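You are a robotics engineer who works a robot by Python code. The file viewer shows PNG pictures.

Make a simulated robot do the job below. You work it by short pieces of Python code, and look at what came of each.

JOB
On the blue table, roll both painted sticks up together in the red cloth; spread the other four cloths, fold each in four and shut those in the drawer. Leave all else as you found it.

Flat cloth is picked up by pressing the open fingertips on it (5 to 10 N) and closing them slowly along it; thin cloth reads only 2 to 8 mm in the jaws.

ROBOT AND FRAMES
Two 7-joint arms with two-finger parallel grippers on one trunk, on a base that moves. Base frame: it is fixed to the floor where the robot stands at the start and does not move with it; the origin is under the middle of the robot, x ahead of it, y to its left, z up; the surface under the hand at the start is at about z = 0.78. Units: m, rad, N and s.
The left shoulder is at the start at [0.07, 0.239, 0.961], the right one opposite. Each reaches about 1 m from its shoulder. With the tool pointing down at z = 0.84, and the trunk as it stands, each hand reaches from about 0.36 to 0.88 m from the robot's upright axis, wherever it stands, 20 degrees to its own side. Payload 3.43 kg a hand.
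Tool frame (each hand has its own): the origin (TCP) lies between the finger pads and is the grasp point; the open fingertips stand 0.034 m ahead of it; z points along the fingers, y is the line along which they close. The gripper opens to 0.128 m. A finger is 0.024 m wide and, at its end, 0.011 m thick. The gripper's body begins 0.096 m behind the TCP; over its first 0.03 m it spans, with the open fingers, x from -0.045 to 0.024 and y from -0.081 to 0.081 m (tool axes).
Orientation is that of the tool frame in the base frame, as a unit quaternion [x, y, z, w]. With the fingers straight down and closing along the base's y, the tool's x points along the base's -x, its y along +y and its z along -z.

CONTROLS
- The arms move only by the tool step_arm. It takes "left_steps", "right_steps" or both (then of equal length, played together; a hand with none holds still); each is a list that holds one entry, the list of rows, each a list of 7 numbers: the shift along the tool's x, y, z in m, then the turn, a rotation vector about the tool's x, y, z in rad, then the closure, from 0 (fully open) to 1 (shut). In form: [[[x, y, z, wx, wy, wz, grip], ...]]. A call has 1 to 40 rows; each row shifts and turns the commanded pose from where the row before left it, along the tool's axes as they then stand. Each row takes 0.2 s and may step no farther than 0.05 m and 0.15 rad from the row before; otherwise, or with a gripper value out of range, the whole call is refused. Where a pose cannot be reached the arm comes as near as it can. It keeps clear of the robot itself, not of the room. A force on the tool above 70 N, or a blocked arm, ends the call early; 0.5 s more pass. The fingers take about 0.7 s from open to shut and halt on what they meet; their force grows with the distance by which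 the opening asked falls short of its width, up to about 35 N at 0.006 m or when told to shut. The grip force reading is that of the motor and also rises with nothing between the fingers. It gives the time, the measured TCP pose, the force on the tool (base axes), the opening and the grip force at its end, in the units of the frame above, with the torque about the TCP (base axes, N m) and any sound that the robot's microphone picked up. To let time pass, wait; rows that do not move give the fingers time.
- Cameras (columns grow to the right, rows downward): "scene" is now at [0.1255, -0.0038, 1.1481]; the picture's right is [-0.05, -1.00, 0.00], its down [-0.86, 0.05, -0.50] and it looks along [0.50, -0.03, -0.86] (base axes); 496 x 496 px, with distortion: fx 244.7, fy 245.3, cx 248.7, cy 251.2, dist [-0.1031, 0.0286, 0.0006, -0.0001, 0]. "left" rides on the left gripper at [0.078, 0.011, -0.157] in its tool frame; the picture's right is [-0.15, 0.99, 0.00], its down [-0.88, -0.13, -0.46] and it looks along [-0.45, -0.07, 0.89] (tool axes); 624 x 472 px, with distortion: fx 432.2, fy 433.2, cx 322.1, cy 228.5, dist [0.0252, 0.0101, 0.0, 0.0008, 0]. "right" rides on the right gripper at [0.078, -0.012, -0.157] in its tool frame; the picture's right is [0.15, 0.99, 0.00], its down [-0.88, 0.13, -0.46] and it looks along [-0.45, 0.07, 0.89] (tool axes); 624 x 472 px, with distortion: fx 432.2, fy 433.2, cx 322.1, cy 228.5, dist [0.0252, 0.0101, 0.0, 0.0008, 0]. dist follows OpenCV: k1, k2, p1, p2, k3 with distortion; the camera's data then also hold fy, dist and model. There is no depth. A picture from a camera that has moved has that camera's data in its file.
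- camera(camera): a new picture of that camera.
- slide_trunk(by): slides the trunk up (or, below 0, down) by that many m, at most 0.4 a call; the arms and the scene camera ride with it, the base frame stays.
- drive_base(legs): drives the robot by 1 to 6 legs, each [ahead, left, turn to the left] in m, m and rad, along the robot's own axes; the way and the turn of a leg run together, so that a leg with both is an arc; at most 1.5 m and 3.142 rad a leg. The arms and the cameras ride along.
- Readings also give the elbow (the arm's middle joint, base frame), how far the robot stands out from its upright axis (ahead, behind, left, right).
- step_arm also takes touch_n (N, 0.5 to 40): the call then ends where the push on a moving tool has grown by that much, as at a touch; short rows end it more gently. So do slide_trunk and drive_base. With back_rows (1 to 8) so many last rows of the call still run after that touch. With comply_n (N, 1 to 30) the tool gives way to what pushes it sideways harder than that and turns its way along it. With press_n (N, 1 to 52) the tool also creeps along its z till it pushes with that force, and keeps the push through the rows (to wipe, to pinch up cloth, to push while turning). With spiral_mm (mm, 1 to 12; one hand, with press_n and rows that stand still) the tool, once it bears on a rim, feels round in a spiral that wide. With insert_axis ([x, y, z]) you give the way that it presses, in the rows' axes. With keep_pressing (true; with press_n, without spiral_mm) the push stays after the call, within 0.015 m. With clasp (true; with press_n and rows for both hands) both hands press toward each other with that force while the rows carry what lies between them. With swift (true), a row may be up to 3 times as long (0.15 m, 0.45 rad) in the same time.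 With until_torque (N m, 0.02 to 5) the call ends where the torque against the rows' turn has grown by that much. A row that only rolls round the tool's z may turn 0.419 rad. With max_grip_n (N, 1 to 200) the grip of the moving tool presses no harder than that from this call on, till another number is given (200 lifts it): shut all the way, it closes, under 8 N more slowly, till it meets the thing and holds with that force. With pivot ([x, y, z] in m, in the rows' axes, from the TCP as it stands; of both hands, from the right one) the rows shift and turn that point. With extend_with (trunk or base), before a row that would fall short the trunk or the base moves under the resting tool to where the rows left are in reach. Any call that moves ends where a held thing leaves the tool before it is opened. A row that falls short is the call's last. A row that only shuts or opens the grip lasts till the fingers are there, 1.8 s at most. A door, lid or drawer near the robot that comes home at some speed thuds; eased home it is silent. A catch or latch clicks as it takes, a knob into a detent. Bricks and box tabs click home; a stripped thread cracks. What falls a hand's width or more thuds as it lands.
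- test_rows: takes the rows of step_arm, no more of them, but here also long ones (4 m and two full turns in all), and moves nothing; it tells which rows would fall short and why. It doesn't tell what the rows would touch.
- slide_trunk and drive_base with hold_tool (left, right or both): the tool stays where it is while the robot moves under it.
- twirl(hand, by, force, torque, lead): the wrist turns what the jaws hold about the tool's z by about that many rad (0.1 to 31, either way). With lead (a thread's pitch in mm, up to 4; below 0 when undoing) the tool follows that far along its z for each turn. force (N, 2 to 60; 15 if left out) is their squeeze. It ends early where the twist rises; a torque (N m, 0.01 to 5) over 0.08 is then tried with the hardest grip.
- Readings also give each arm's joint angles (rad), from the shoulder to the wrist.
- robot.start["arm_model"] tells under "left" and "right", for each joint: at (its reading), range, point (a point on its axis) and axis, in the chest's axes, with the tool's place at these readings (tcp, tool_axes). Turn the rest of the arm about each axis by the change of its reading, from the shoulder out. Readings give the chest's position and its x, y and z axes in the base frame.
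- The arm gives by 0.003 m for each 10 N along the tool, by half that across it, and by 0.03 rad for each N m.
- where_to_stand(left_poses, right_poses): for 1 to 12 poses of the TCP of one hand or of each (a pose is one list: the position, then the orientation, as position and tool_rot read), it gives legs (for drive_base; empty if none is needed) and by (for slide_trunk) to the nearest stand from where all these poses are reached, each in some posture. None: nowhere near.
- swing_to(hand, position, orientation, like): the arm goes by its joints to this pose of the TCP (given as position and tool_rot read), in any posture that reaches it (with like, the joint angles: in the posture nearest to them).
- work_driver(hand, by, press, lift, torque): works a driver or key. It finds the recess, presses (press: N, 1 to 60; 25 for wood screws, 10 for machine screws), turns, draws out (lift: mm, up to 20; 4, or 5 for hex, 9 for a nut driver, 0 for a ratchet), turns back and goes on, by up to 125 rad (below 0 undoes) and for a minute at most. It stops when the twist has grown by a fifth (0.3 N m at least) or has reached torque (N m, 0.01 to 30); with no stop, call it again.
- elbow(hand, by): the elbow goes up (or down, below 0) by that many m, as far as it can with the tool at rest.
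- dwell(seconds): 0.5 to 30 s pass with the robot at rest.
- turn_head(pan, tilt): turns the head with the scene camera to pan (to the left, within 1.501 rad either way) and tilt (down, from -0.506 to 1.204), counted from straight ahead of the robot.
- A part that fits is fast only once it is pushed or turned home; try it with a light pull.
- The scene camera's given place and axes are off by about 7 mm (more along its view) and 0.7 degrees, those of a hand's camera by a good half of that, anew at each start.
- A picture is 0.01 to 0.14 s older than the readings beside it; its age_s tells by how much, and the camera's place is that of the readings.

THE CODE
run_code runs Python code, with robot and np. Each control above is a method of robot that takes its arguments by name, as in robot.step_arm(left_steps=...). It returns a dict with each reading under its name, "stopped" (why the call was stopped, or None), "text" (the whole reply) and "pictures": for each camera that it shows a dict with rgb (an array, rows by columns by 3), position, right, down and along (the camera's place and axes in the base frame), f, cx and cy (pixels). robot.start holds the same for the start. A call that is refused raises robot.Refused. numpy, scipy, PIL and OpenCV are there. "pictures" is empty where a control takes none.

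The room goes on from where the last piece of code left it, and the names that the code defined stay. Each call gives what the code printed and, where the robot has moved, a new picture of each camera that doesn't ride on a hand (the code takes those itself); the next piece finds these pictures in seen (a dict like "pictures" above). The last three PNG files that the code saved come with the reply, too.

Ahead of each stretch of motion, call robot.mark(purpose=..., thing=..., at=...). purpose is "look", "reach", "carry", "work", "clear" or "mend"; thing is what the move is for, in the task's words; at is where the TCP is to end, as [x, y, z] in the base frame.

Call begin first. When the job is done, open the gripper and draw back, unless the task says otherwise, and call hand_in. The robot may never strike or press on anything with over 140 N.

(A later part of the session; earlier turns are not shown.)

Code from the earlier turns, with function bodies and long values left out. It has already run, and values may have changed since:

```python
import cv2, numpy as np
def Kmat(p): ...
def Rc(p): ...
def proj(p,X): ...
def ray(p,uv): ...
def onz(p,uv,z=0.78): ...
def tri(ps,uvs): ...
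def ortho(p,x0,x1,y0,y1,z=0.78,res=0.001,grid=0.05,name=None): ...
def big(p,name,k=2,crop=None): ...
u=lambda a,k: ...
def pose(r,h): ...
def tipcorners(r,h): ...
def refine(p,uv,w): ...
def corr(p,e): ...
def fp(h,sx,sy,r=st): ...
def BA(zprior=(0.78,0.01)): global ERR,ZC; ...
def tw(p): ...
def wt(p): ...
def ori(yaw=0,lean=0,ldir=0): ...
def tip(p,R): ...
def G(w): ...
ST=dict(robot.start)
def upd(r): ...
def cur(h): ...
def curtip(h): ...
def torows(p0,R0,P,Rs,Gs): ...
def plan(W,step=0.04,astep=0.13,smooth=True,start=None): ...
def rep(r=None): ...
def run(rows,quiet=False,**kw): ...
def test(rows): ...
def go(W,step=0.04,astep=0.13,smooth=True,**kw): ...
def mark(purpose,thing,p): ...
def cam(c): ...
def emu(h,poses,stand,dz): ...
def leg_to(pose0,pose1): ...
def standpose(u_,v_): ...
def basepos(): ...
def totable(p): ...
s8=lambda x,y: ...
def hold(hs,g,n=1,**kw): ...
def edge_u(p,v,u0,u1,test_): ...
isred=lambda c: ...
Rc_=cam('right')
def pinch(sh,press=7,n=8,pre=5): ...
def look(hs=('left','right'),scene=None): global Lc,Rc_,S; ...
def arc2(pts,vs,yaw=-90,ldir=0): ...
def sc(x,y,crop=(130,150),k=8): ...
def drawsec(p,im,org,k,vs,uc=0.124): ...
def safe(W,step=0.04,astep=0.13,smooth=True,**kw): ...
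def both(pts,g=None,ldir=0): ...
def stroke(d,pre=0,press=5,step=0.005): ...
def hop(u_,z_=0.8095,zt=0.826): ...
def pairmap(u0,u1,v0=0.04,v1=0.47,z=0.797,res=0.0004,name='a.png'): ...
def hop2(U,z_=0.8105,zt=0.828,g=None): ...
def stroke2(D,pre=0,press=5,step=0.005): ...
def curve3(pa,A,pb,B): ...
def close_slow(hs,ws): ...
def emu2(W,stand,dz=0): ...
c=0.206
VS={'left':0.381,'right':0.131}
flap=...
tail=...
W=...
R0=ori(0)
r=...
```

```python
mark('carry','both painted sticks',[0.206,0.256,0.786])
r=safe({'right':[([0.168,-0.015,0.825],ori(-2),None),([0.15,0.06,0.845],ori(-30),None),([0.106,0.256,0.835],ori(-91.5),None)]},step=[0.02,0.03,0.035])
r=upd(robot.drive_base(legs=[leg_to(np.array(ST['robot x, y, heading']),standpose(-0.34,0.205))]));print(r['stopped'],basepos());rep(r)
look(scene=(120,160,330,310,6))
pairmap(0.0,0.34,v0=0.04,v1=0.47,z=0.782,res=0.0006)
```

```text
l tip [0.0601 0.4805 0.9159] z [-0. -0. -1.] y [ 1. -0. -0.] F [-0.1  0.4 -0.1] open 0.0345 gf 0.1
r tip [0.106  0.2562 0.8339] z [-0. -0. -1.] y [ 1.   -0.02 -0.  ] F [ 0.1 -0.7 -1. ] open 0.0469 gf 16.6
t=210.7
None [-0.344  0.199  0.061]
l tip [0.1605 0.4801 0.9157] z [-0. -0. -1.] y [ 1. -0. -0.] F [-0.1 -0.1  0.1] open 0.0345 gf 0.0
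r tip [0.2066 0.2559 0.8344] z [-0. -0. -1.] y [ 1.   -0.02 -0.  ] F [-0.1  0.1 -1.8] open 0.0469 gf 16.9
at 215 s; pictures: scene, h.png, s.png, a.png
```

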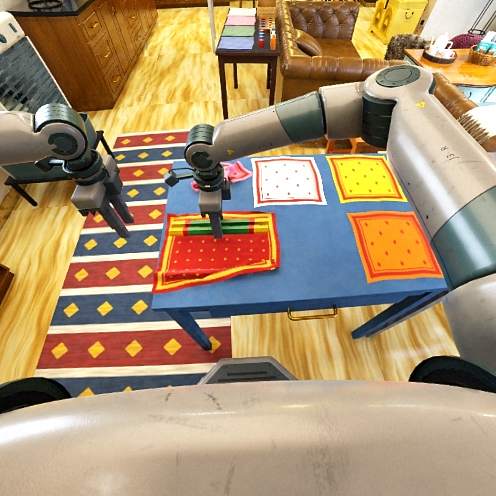

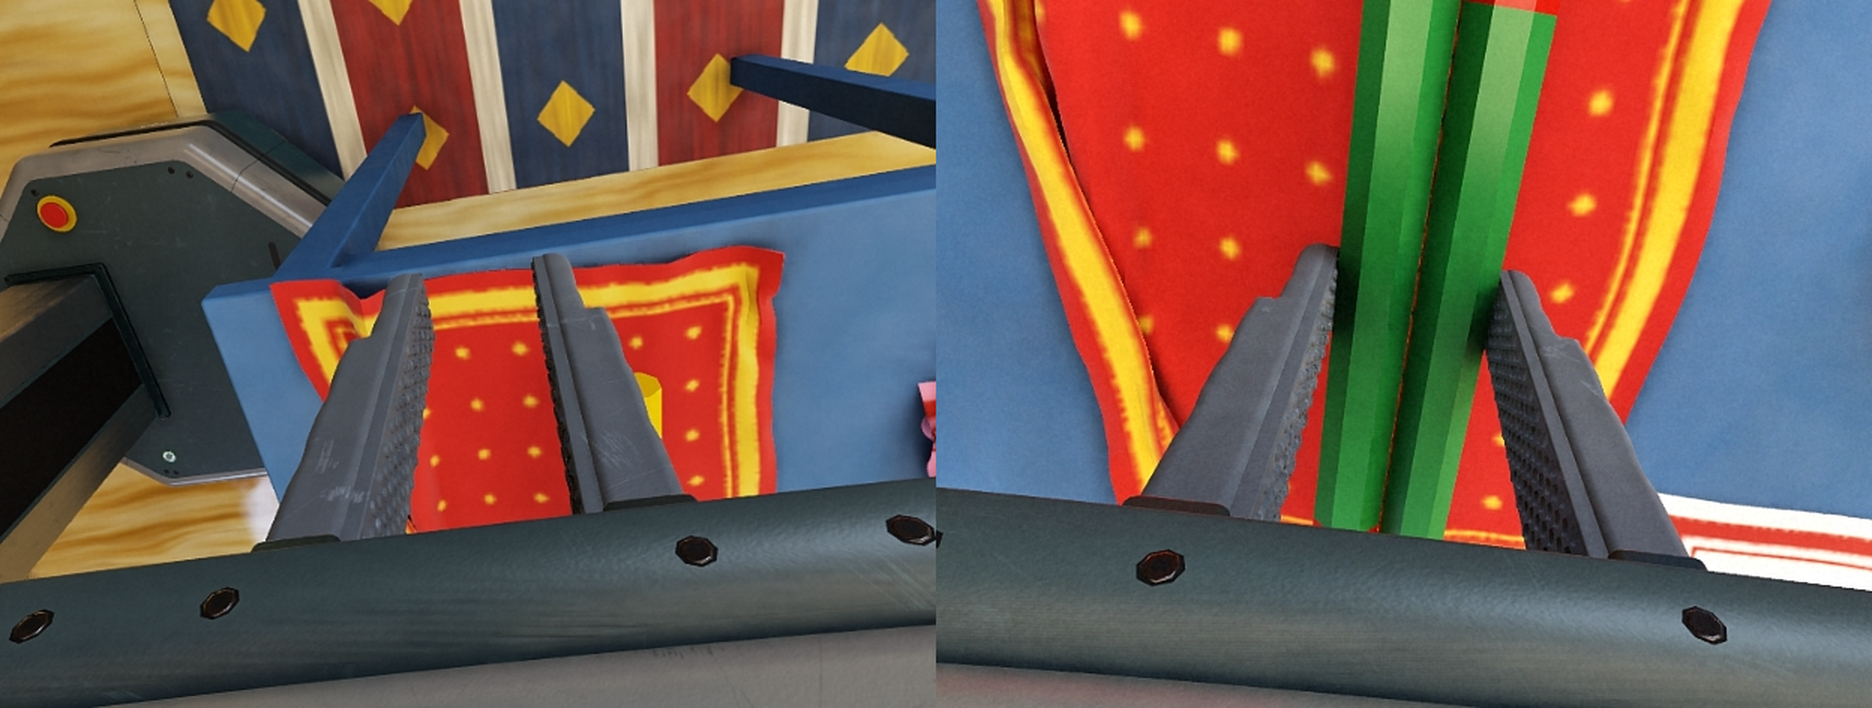

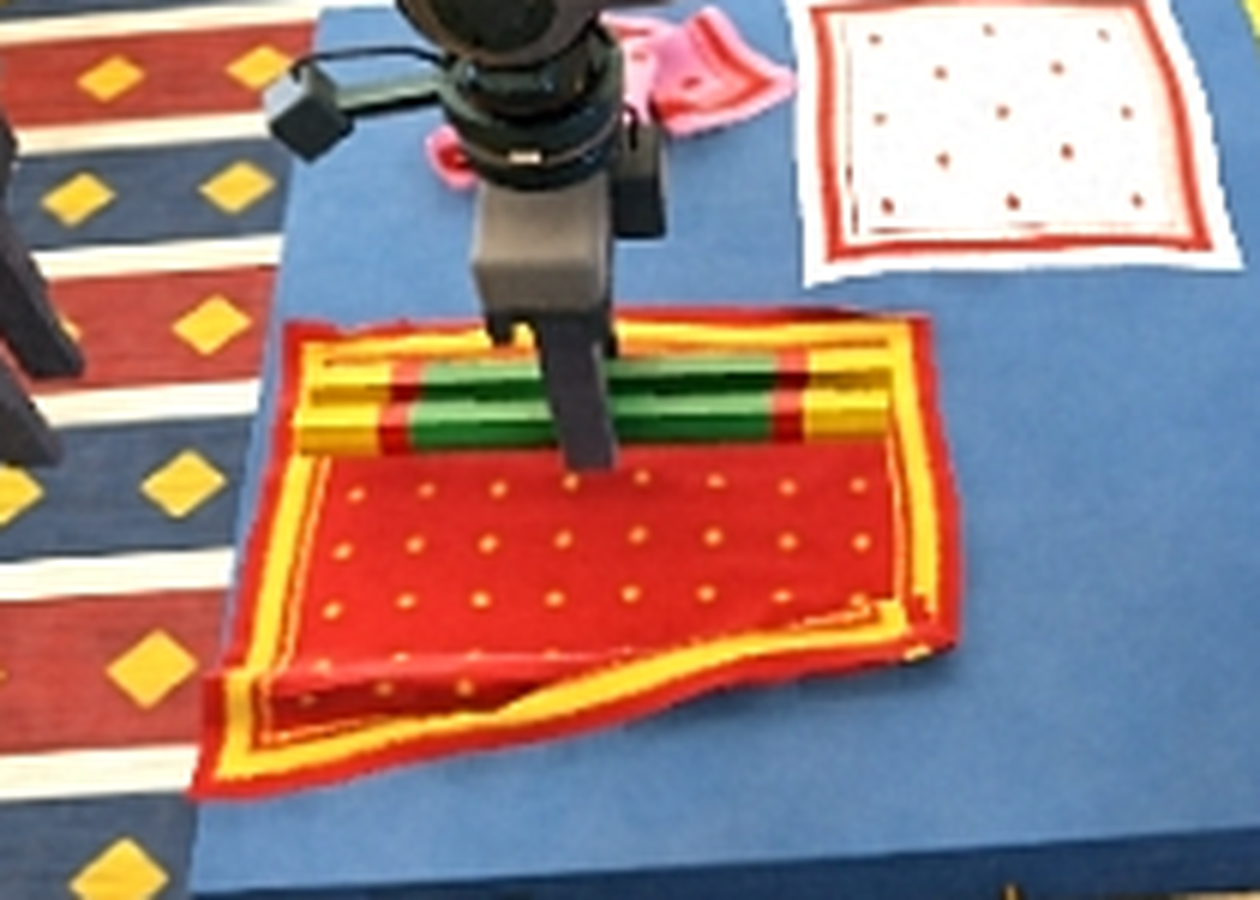

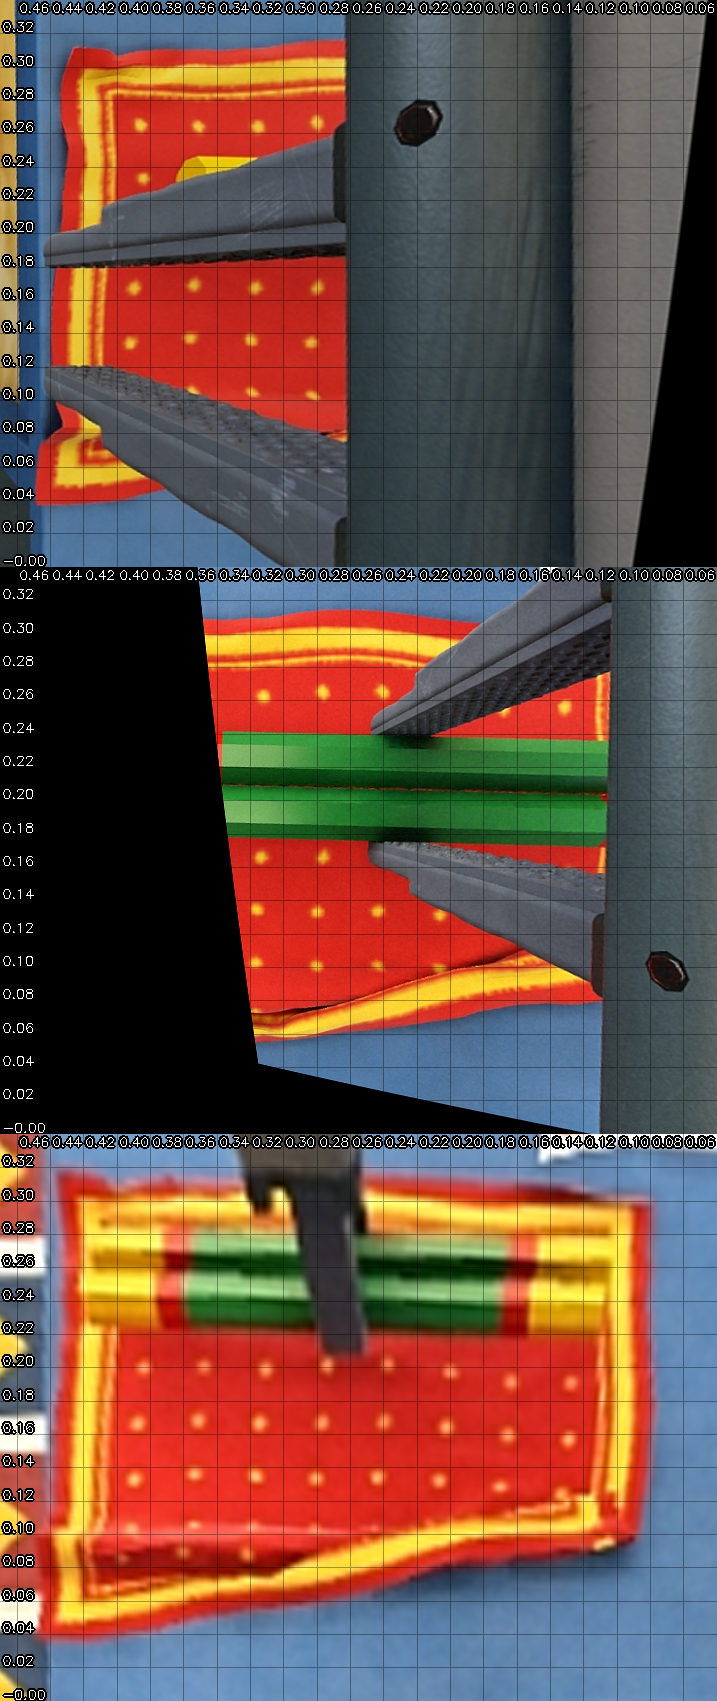

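```python
Rp=ori(-91.5)
r=safe({'right':[([0.204,0.256,0.797],Rp,None),([0.2035,0.256,0.7872],Rp,None)]},step=[0.018,0.006])
mark('clear','both painted sticks',[0.2035,0.256,0.83])
hold(['right'],G(0.058),quiet=True)
VS={'left':0.375,'right':0.137}
mark('reach','red cloth',[0.298,0.137,0.80])
W={'right':[([0.2035,0.256,0.828],Rp,None),([0.25,0.19,0.84],Rp,G(0.04)),([0.288,0.137,0.815],ori(-90),G(0.03))],
   'left':[(None,None,None),([0.24,0.42,0.865],ori(-90),G(0.03)),([0.292,0.375,0.815],ori(-90),G(0.03))]}
r=safe(W,step=[0.018,0.03,0.03])
look(scene=(140,190,310,310,7))
pairmap(0.16,0.35,v0=0.05,v1=0.47,z=0.783,res=0.0004)
```

```text
l tip [0.1599 0.4801 0.9159] z [-0. -0. -1.] y [ 1. -0. -0.] F [-0.4  0.3  0.6] open 0.0345 gf 0.1
r tip [0.2031 0.2563 0.7869] z [-0. -0. -1.] y [ 1.   -0.02 -0.  ] F [-0.4 -0.4 -1.3] open 0.0469 gf 17.2
t=216.3
l tip [0.292  0.3753 0.8151] z [-0. -0. -1.] y [ 1. -0. -0.] F [-0.2  0.4  0.5] open 0.0315 gf 0.1
r tip [0.2878 0.1364 0.8145] z [-0.  0. -1.] y [ 1. -0. -0.] F [0.  0.2 0.6] open 0.0299 gf 0.0
t=219.7
at 220 s; pictures: scene, h.png, s.png, a.png
```

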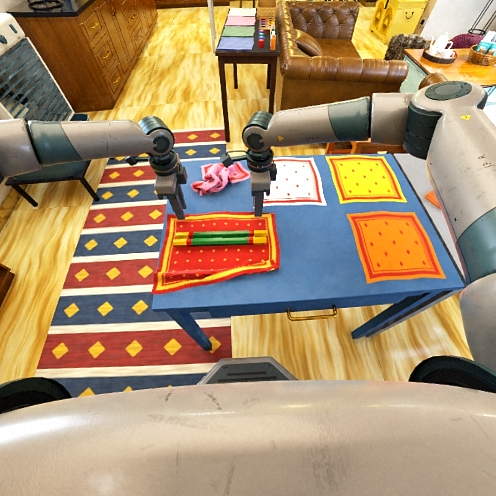

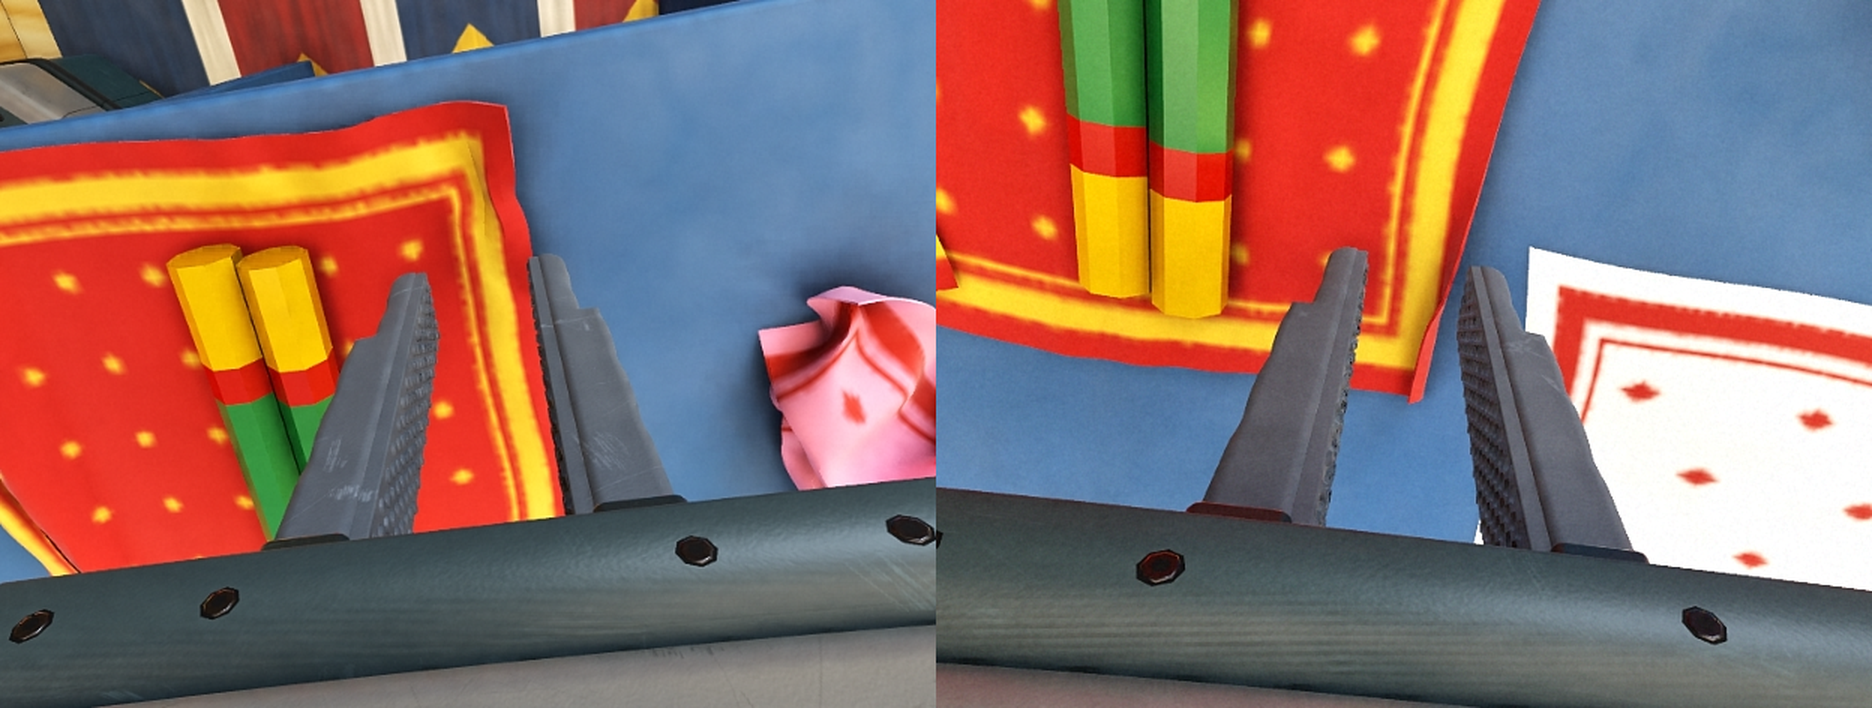

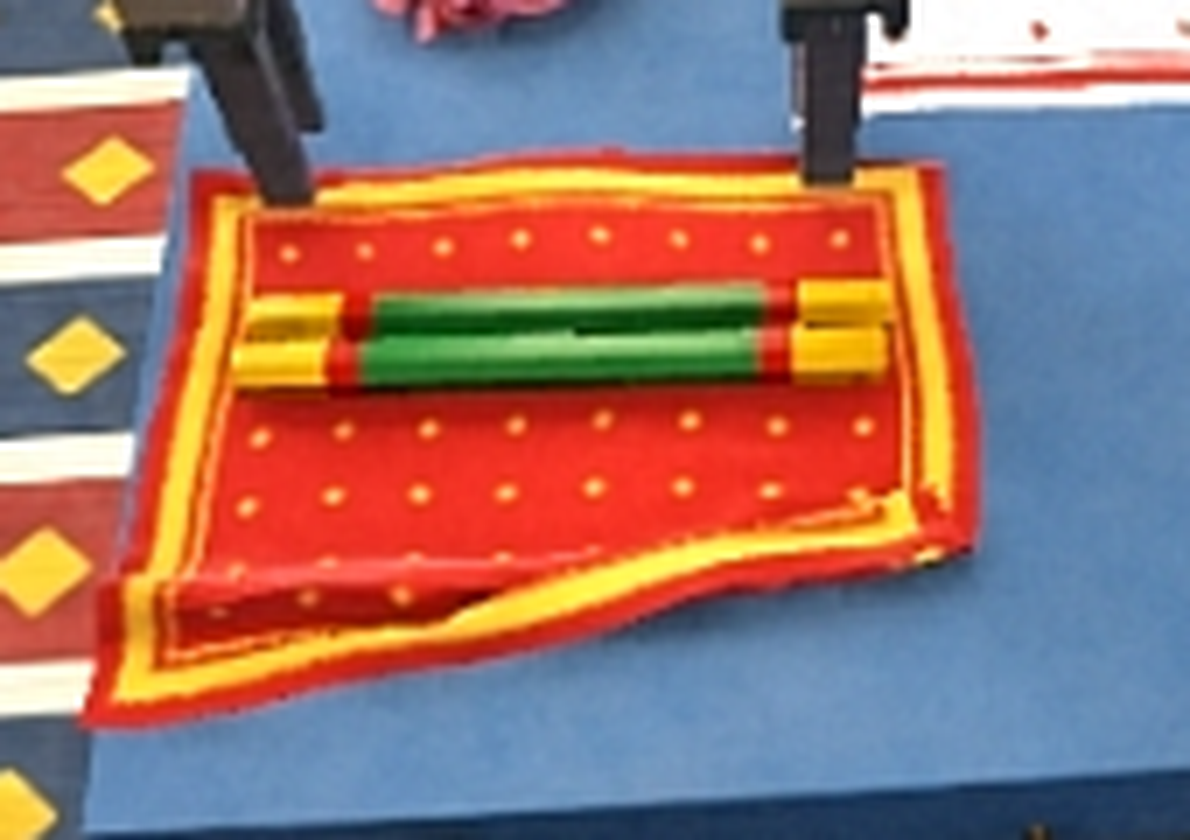

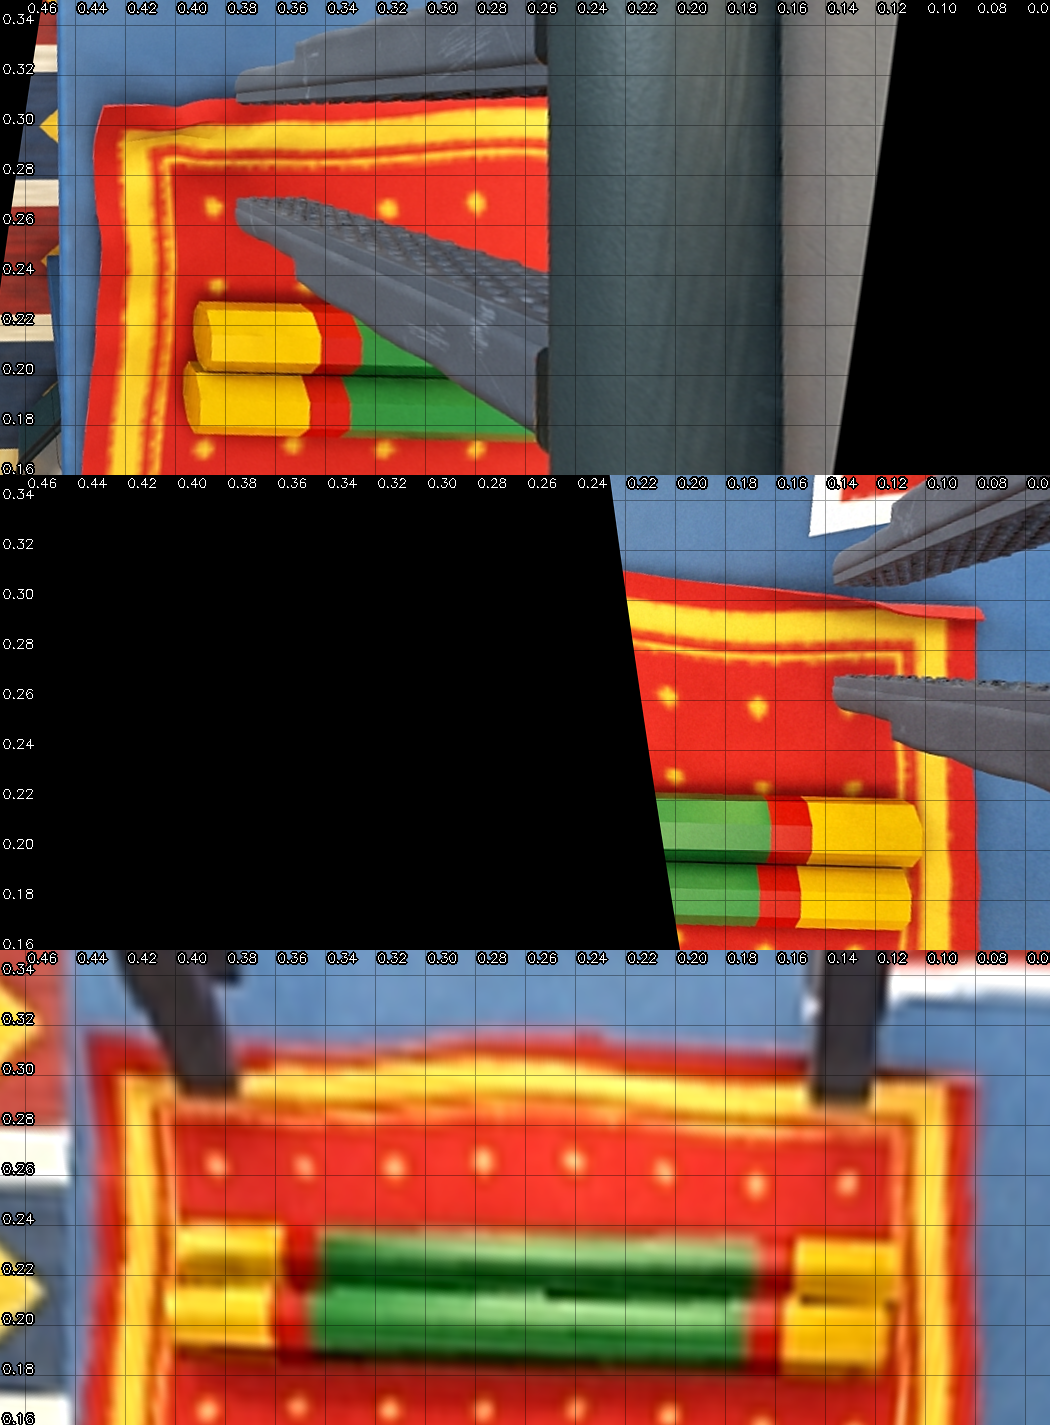

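```python
r=safe({'left':[([0.2955,0.375,0.7845],ori(-90),None)],'right':[([0.288,0.137,0.7845],ori(-90),None)]},step=0.012)
mark('work','red cloth',[0.273,0.137,0.782])
r=pinch({'left':[-0.015,0,0],'right':[-0.015,0,0]},pre=4)
look()
```

```text
l tip [0.2956 0.3753 0.7843] z [-0. -0. -1.] y [ 1. -0. -0.] F [-0.4  0.2  0.8] open 0.0315 gf 0.1
r tip [0.288  0.1379 0.7842] z [ 0.01  0.   -1.  ] y [ 1.   -0.    0.01] F [ 0.2 -0.8  0.2] open 0.0299 gf 0.1
t=221.2
  t=224.2 left joints allow a turn about the tool's z of: [2.443, -3.491] | right joints allow a turn about the tool's z of: [3.316, -2.618]
l tip [0.2816 0.3745 0.7815] z [ 0.01  0.   -1.  ] y [1.   0.   0.01] F [ 2.2 -1.   6.7] open 0.003 gf 17.3
r tip [0.2745 0.1378 0.7815] z [ 0.01  0.   -1.  ] y [ 1.   -0.    0.01] F [ 1.7 -0.6  7.6] open 0.0025 gf 25.1
at 224 s; pictures: scene, h.png
```

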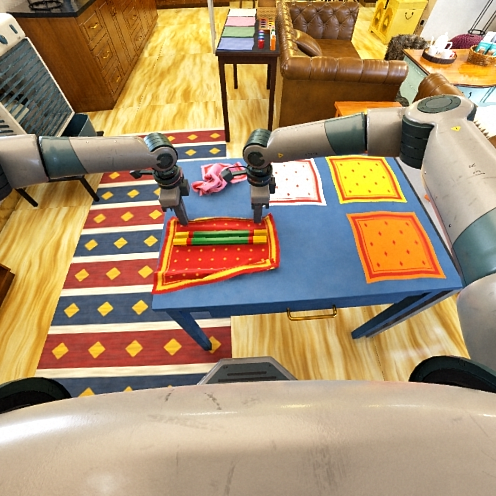

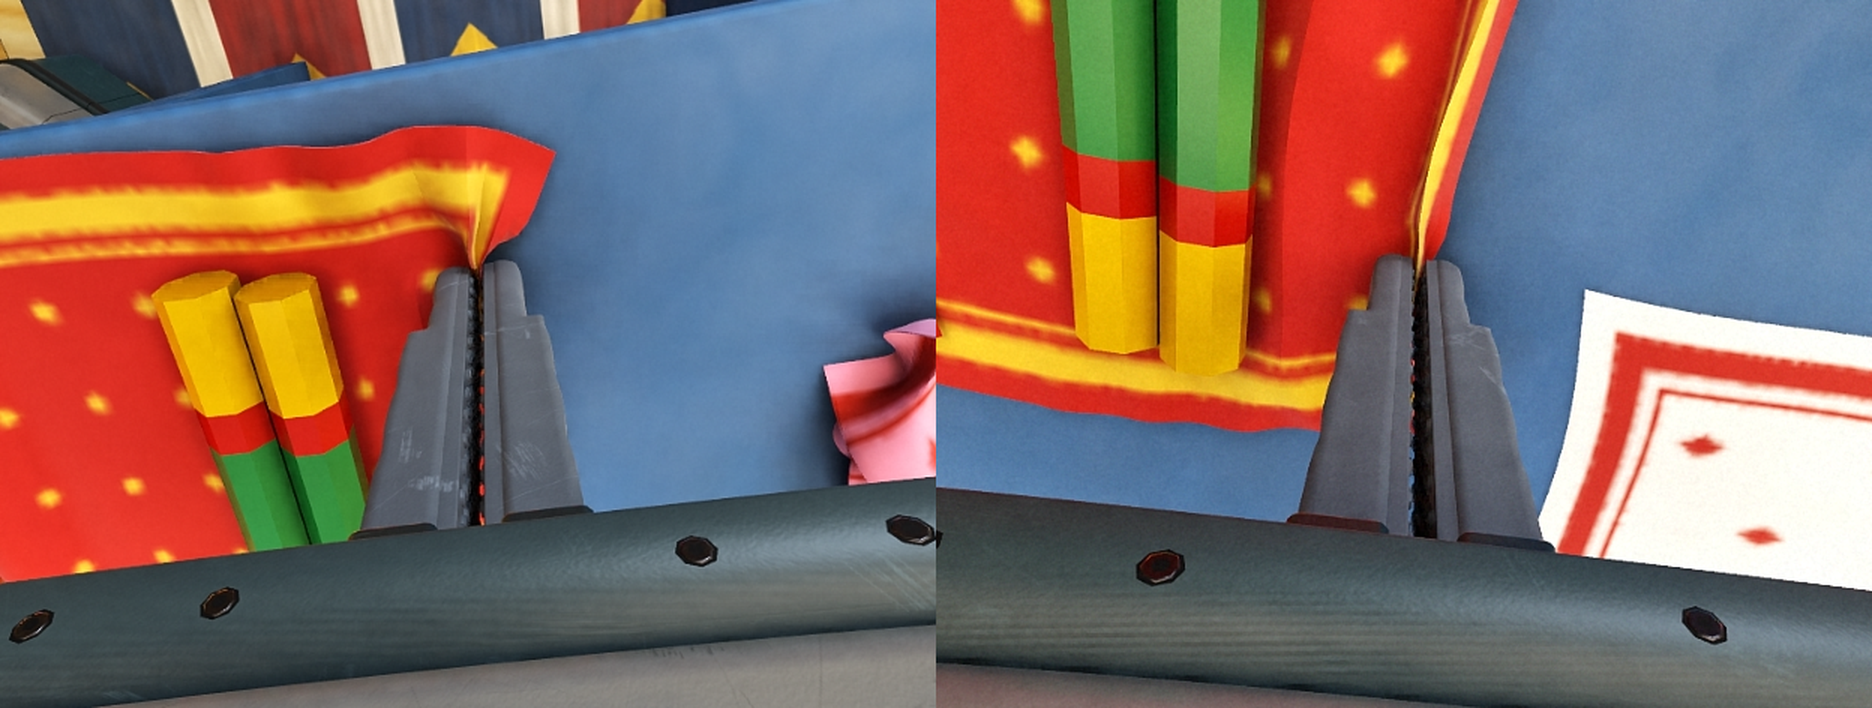

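```python
DU={'left':0.003,'right':-0.003};c=0.2035
mark('work','red cloth',[c,0.137,0.8225])
r=safe(both([(c+0.066,0.80,4),(c+0.052,0.82,14),(c+0.026,0.831,29),(c,0.8225,42)],ldir=180),step=0.016,astep=0.11)
look(scene=(140,190,310,310,7))
```

```text
l tip [0.206  0.3755 0.82  ] z [ 0.67 -0.   -0.75] y [0.75 0.   0.67] F [ 0.1 -0.   1.6] open 0.0028 gf 16.7
r tip [0.1993 0.1371 0.8194] z [ 0.66 -0.   -0.75] y [0.75 0.01 0.66] F [ 0.2 -1.9 -1.3] open 0.0025 gf 25.2
t=226.8
at 227 s; pictures: scene, h.png, s.png
```

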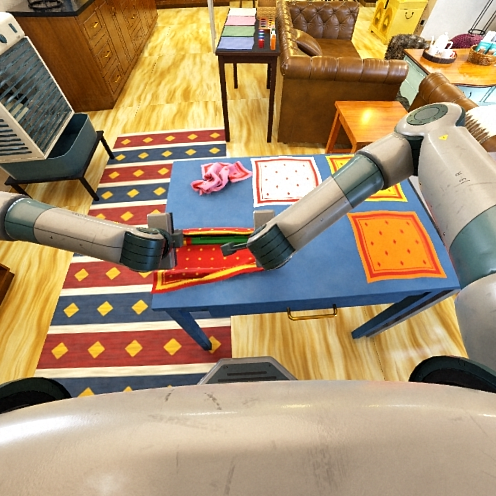

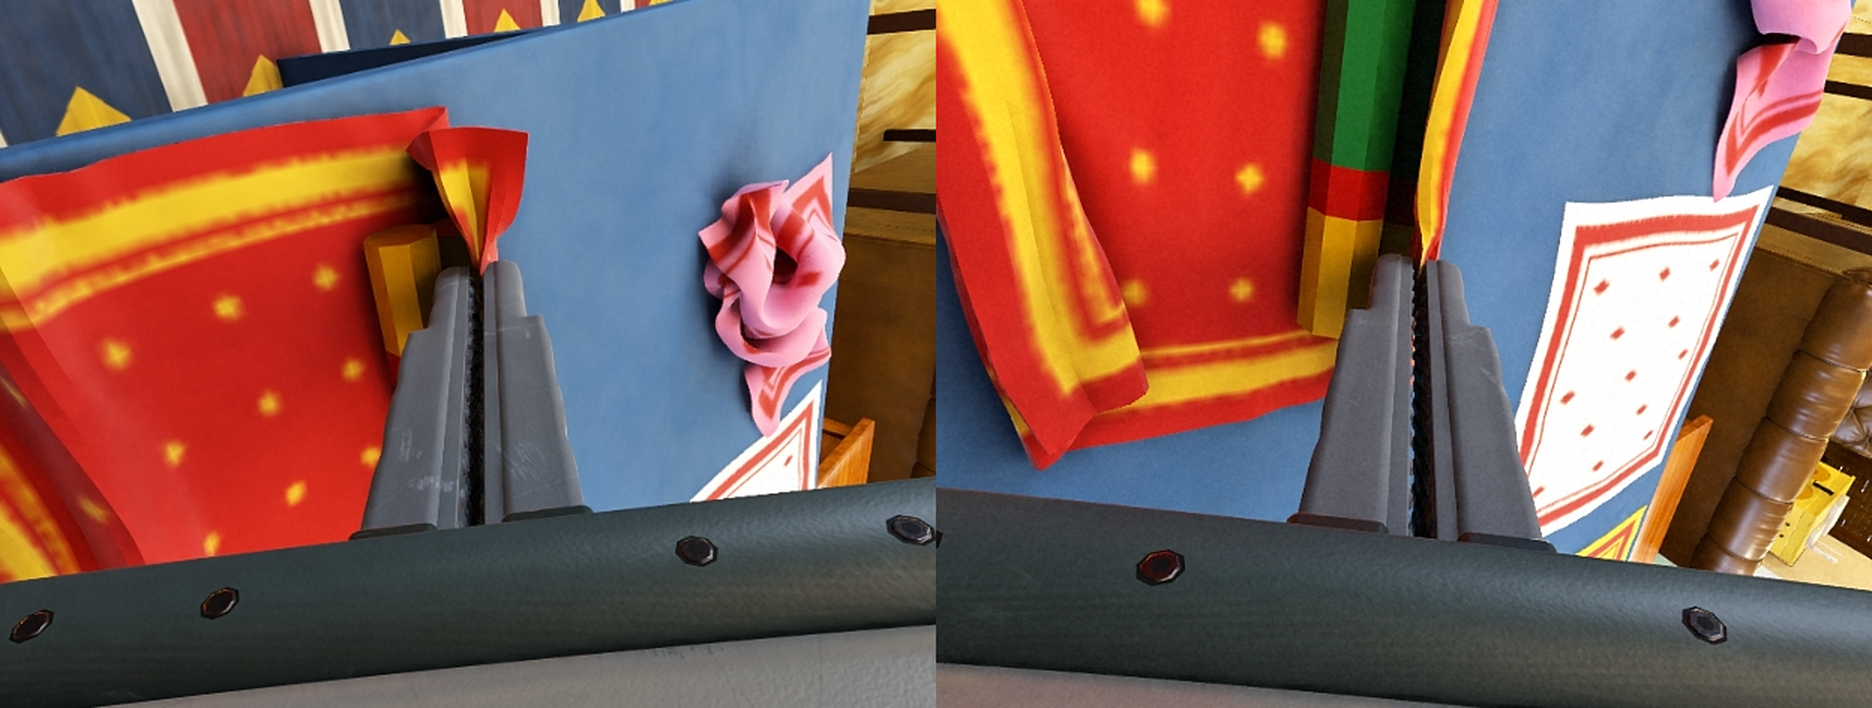

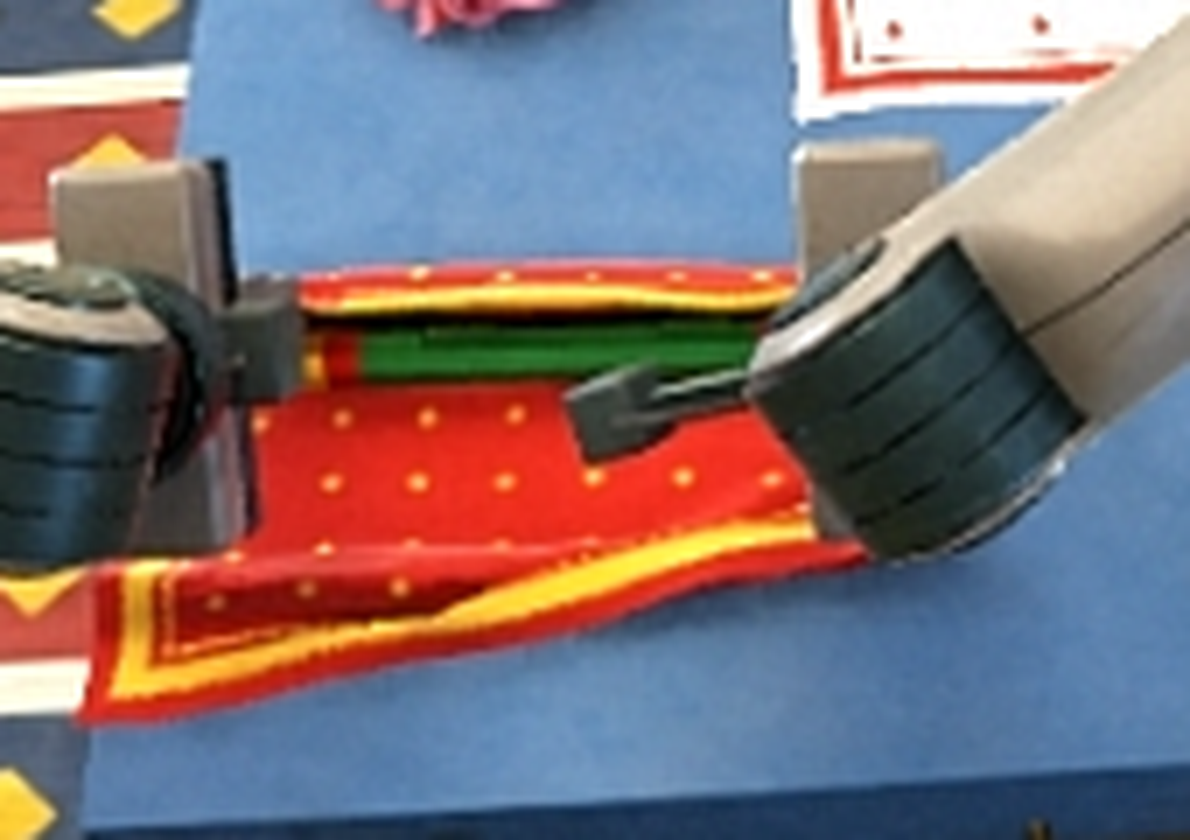

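```python
g=G(0.028)
W={h:[([c-0.006+DU[h],VS[h],0.819],ori(-90,42,180),None),
      ([c+0.004+DU[h],VS[h],0.828],ori(-90,42,180),g),
      ([c+0.0035+DU[h],VS[h],0.8275],ori(-90,40,180),g),
      ([c-0.008+DU[h],VS[h],0.8165],ori(-90,16,180),g),
      ([c-0.018+DU[h],VS[h],0.8115],ori(-90,2,180),g),
      ([c-0.040+DU[h],VS[h],0.8105],ori(-90),g),
      ([c-0.050+DU[h],VS[h],0.8065],ori(-90),g),
      ([c-0.056+DU[h],VS[h],0.799],ori(-90),g)] for h in VS}
r=safe(W,step=[0.006,0.004,0.002,0.008,0.008,0.008,0.007,0.006],astep=0.11)
look(scene=(140,190,310,310,7))
```

```text
l tip [0.1504 0.375  0.799 ] z [ 0.    0.01 -1.  ] y [ 1. -0.  0.] F [0.3 0.2 0.9] open 0.0274 gf 0.1
r tip [0.145  0.1373 0.799 ] z [ 0. -0. -1.] y [ 1.   -0.01  0.  ] F [-0.2 -0.1  0.5] open 0.0271 gf 0.1
t=231.2
at 231 s; pictures: scene, h.png, s.png
```

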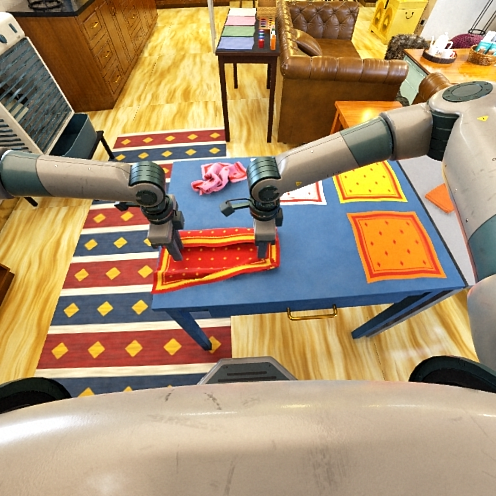

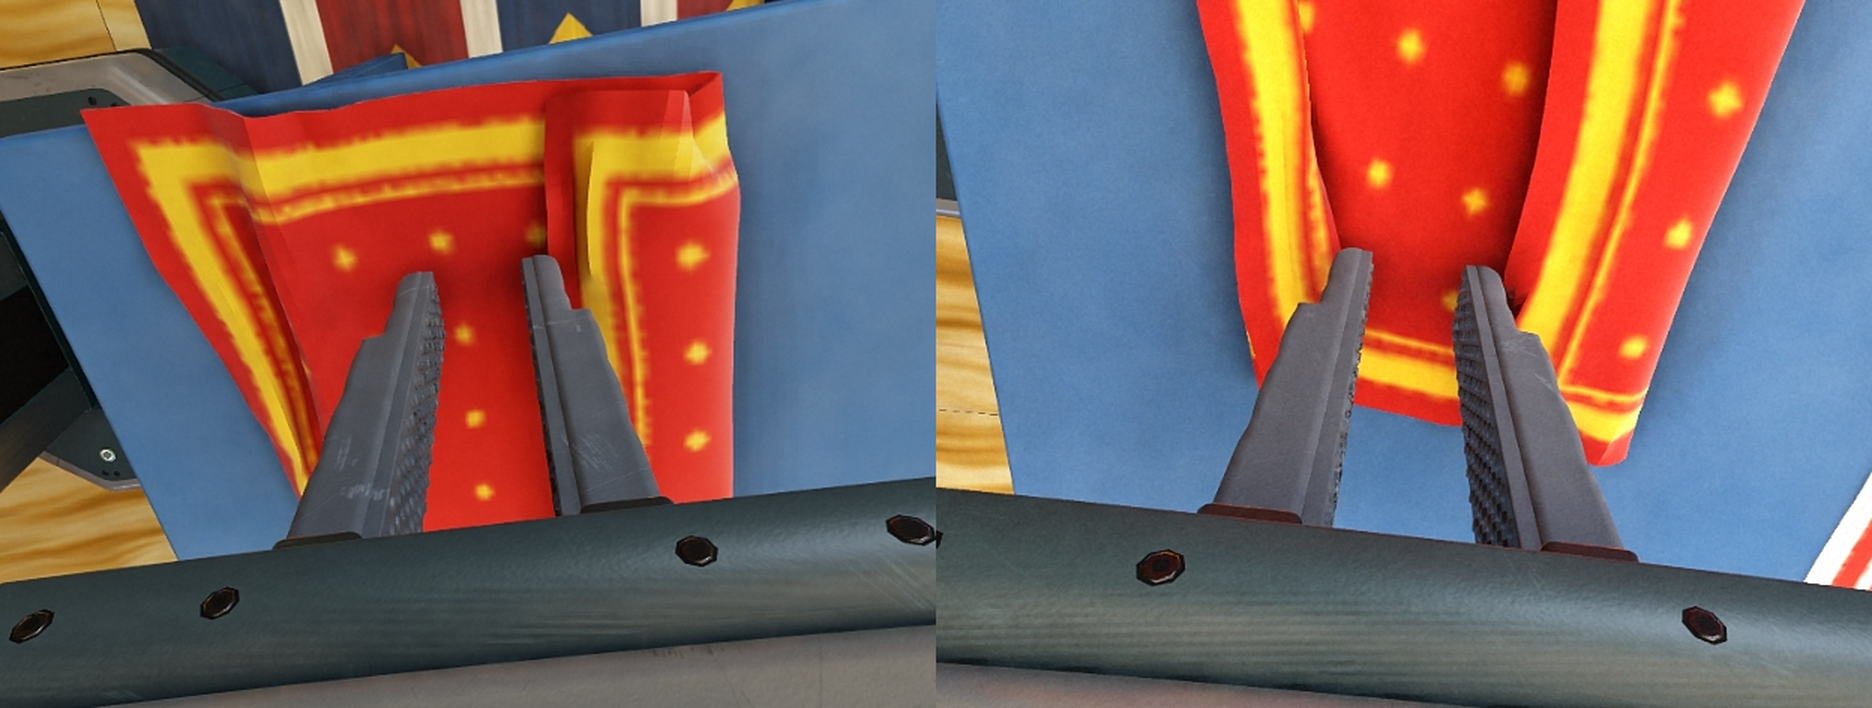

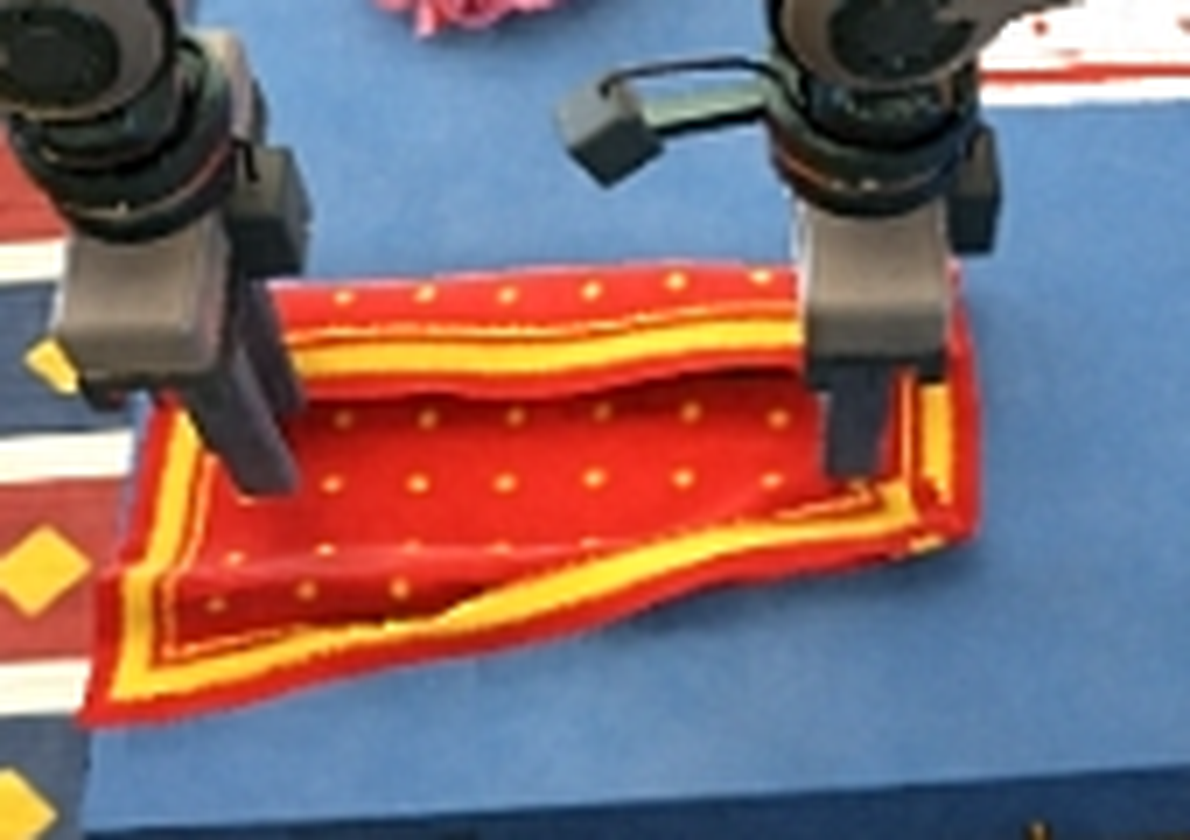

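```python
pairmap(0.0,0.25,v0=0.05,v1=0.47,z=0.79,res=0.00045)
big(Rc_,'b.png',3,(120,0,460,330))
```

```text
at 231 s; pictures: a.png, b.png
```

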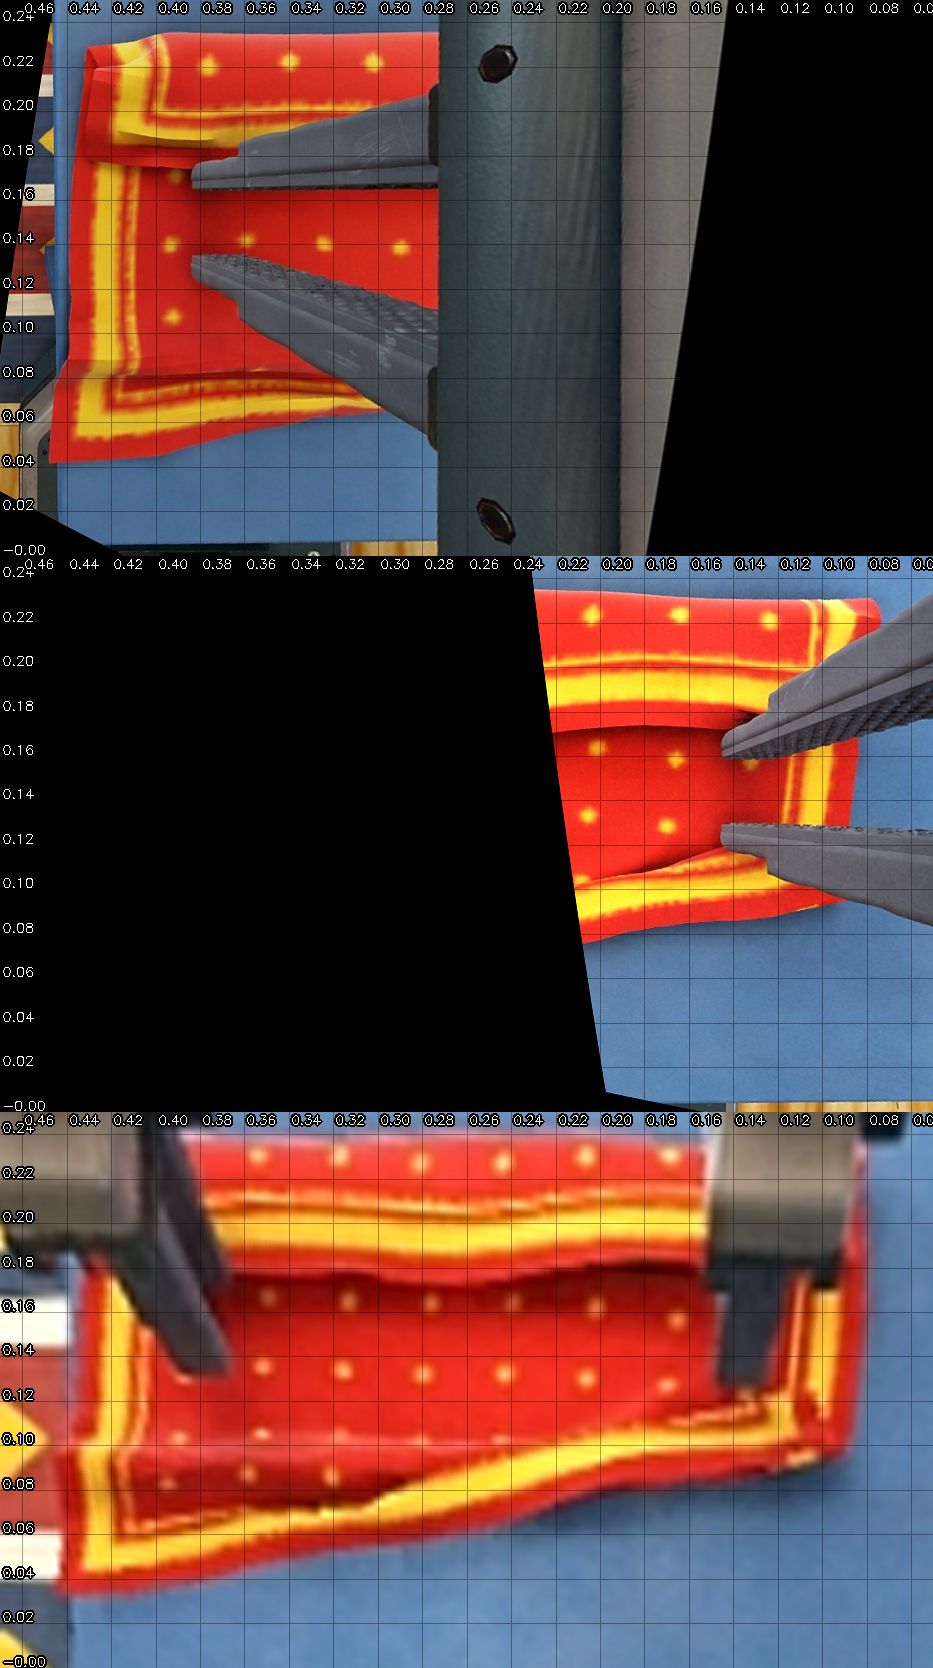

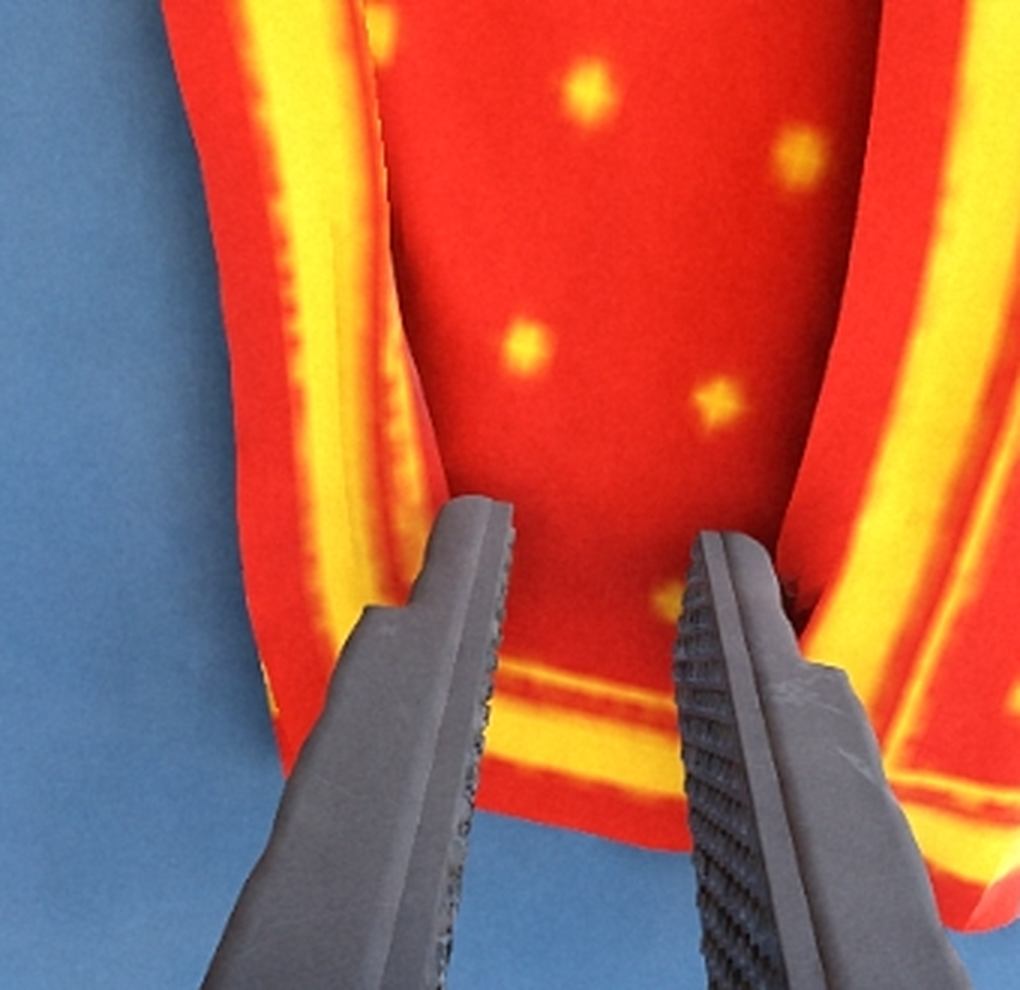

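```python
mark('mend','red cloth',[0.089,0.137,0.79])
W={'left':[([0.146,0.372,0.815],None,None),([0.165,0.355,0.828],None,G(0.02)),([0.205,0.335,0.822],ori(-91.5),G(0.013)),([0.2055,0.335,0.8115],None,None)],
   'right':[([0.140,0.137,0.808],None,None),([0.115,0.137,0.812],None,None),([0.090,0.137,0.803],ori(-90),G(0.03)),([0.089,0.137,0.789],None,None)]}
r=safe(W,step=[0.012,0.018,0.018,0.008])
look(scene=(140,190,310,310,7))
```

```text
l tip [0.2048 0.335  0.8109] z [-0.01  0.   -1.  ] y [ 1.   -0.03 -0.01] F [-0.2  0.5  1. ] open 0.0124 gf 0.1
r tip [0.0886 0.1367 0.7893] z [-0.  0. -1.] y [ 1. -0. -0.] F [ 0.3  0.4 -0.2] open 0.0301 gf 0.0
t=233.5
at 234 s; pictures: scene, h.png, s.png
```

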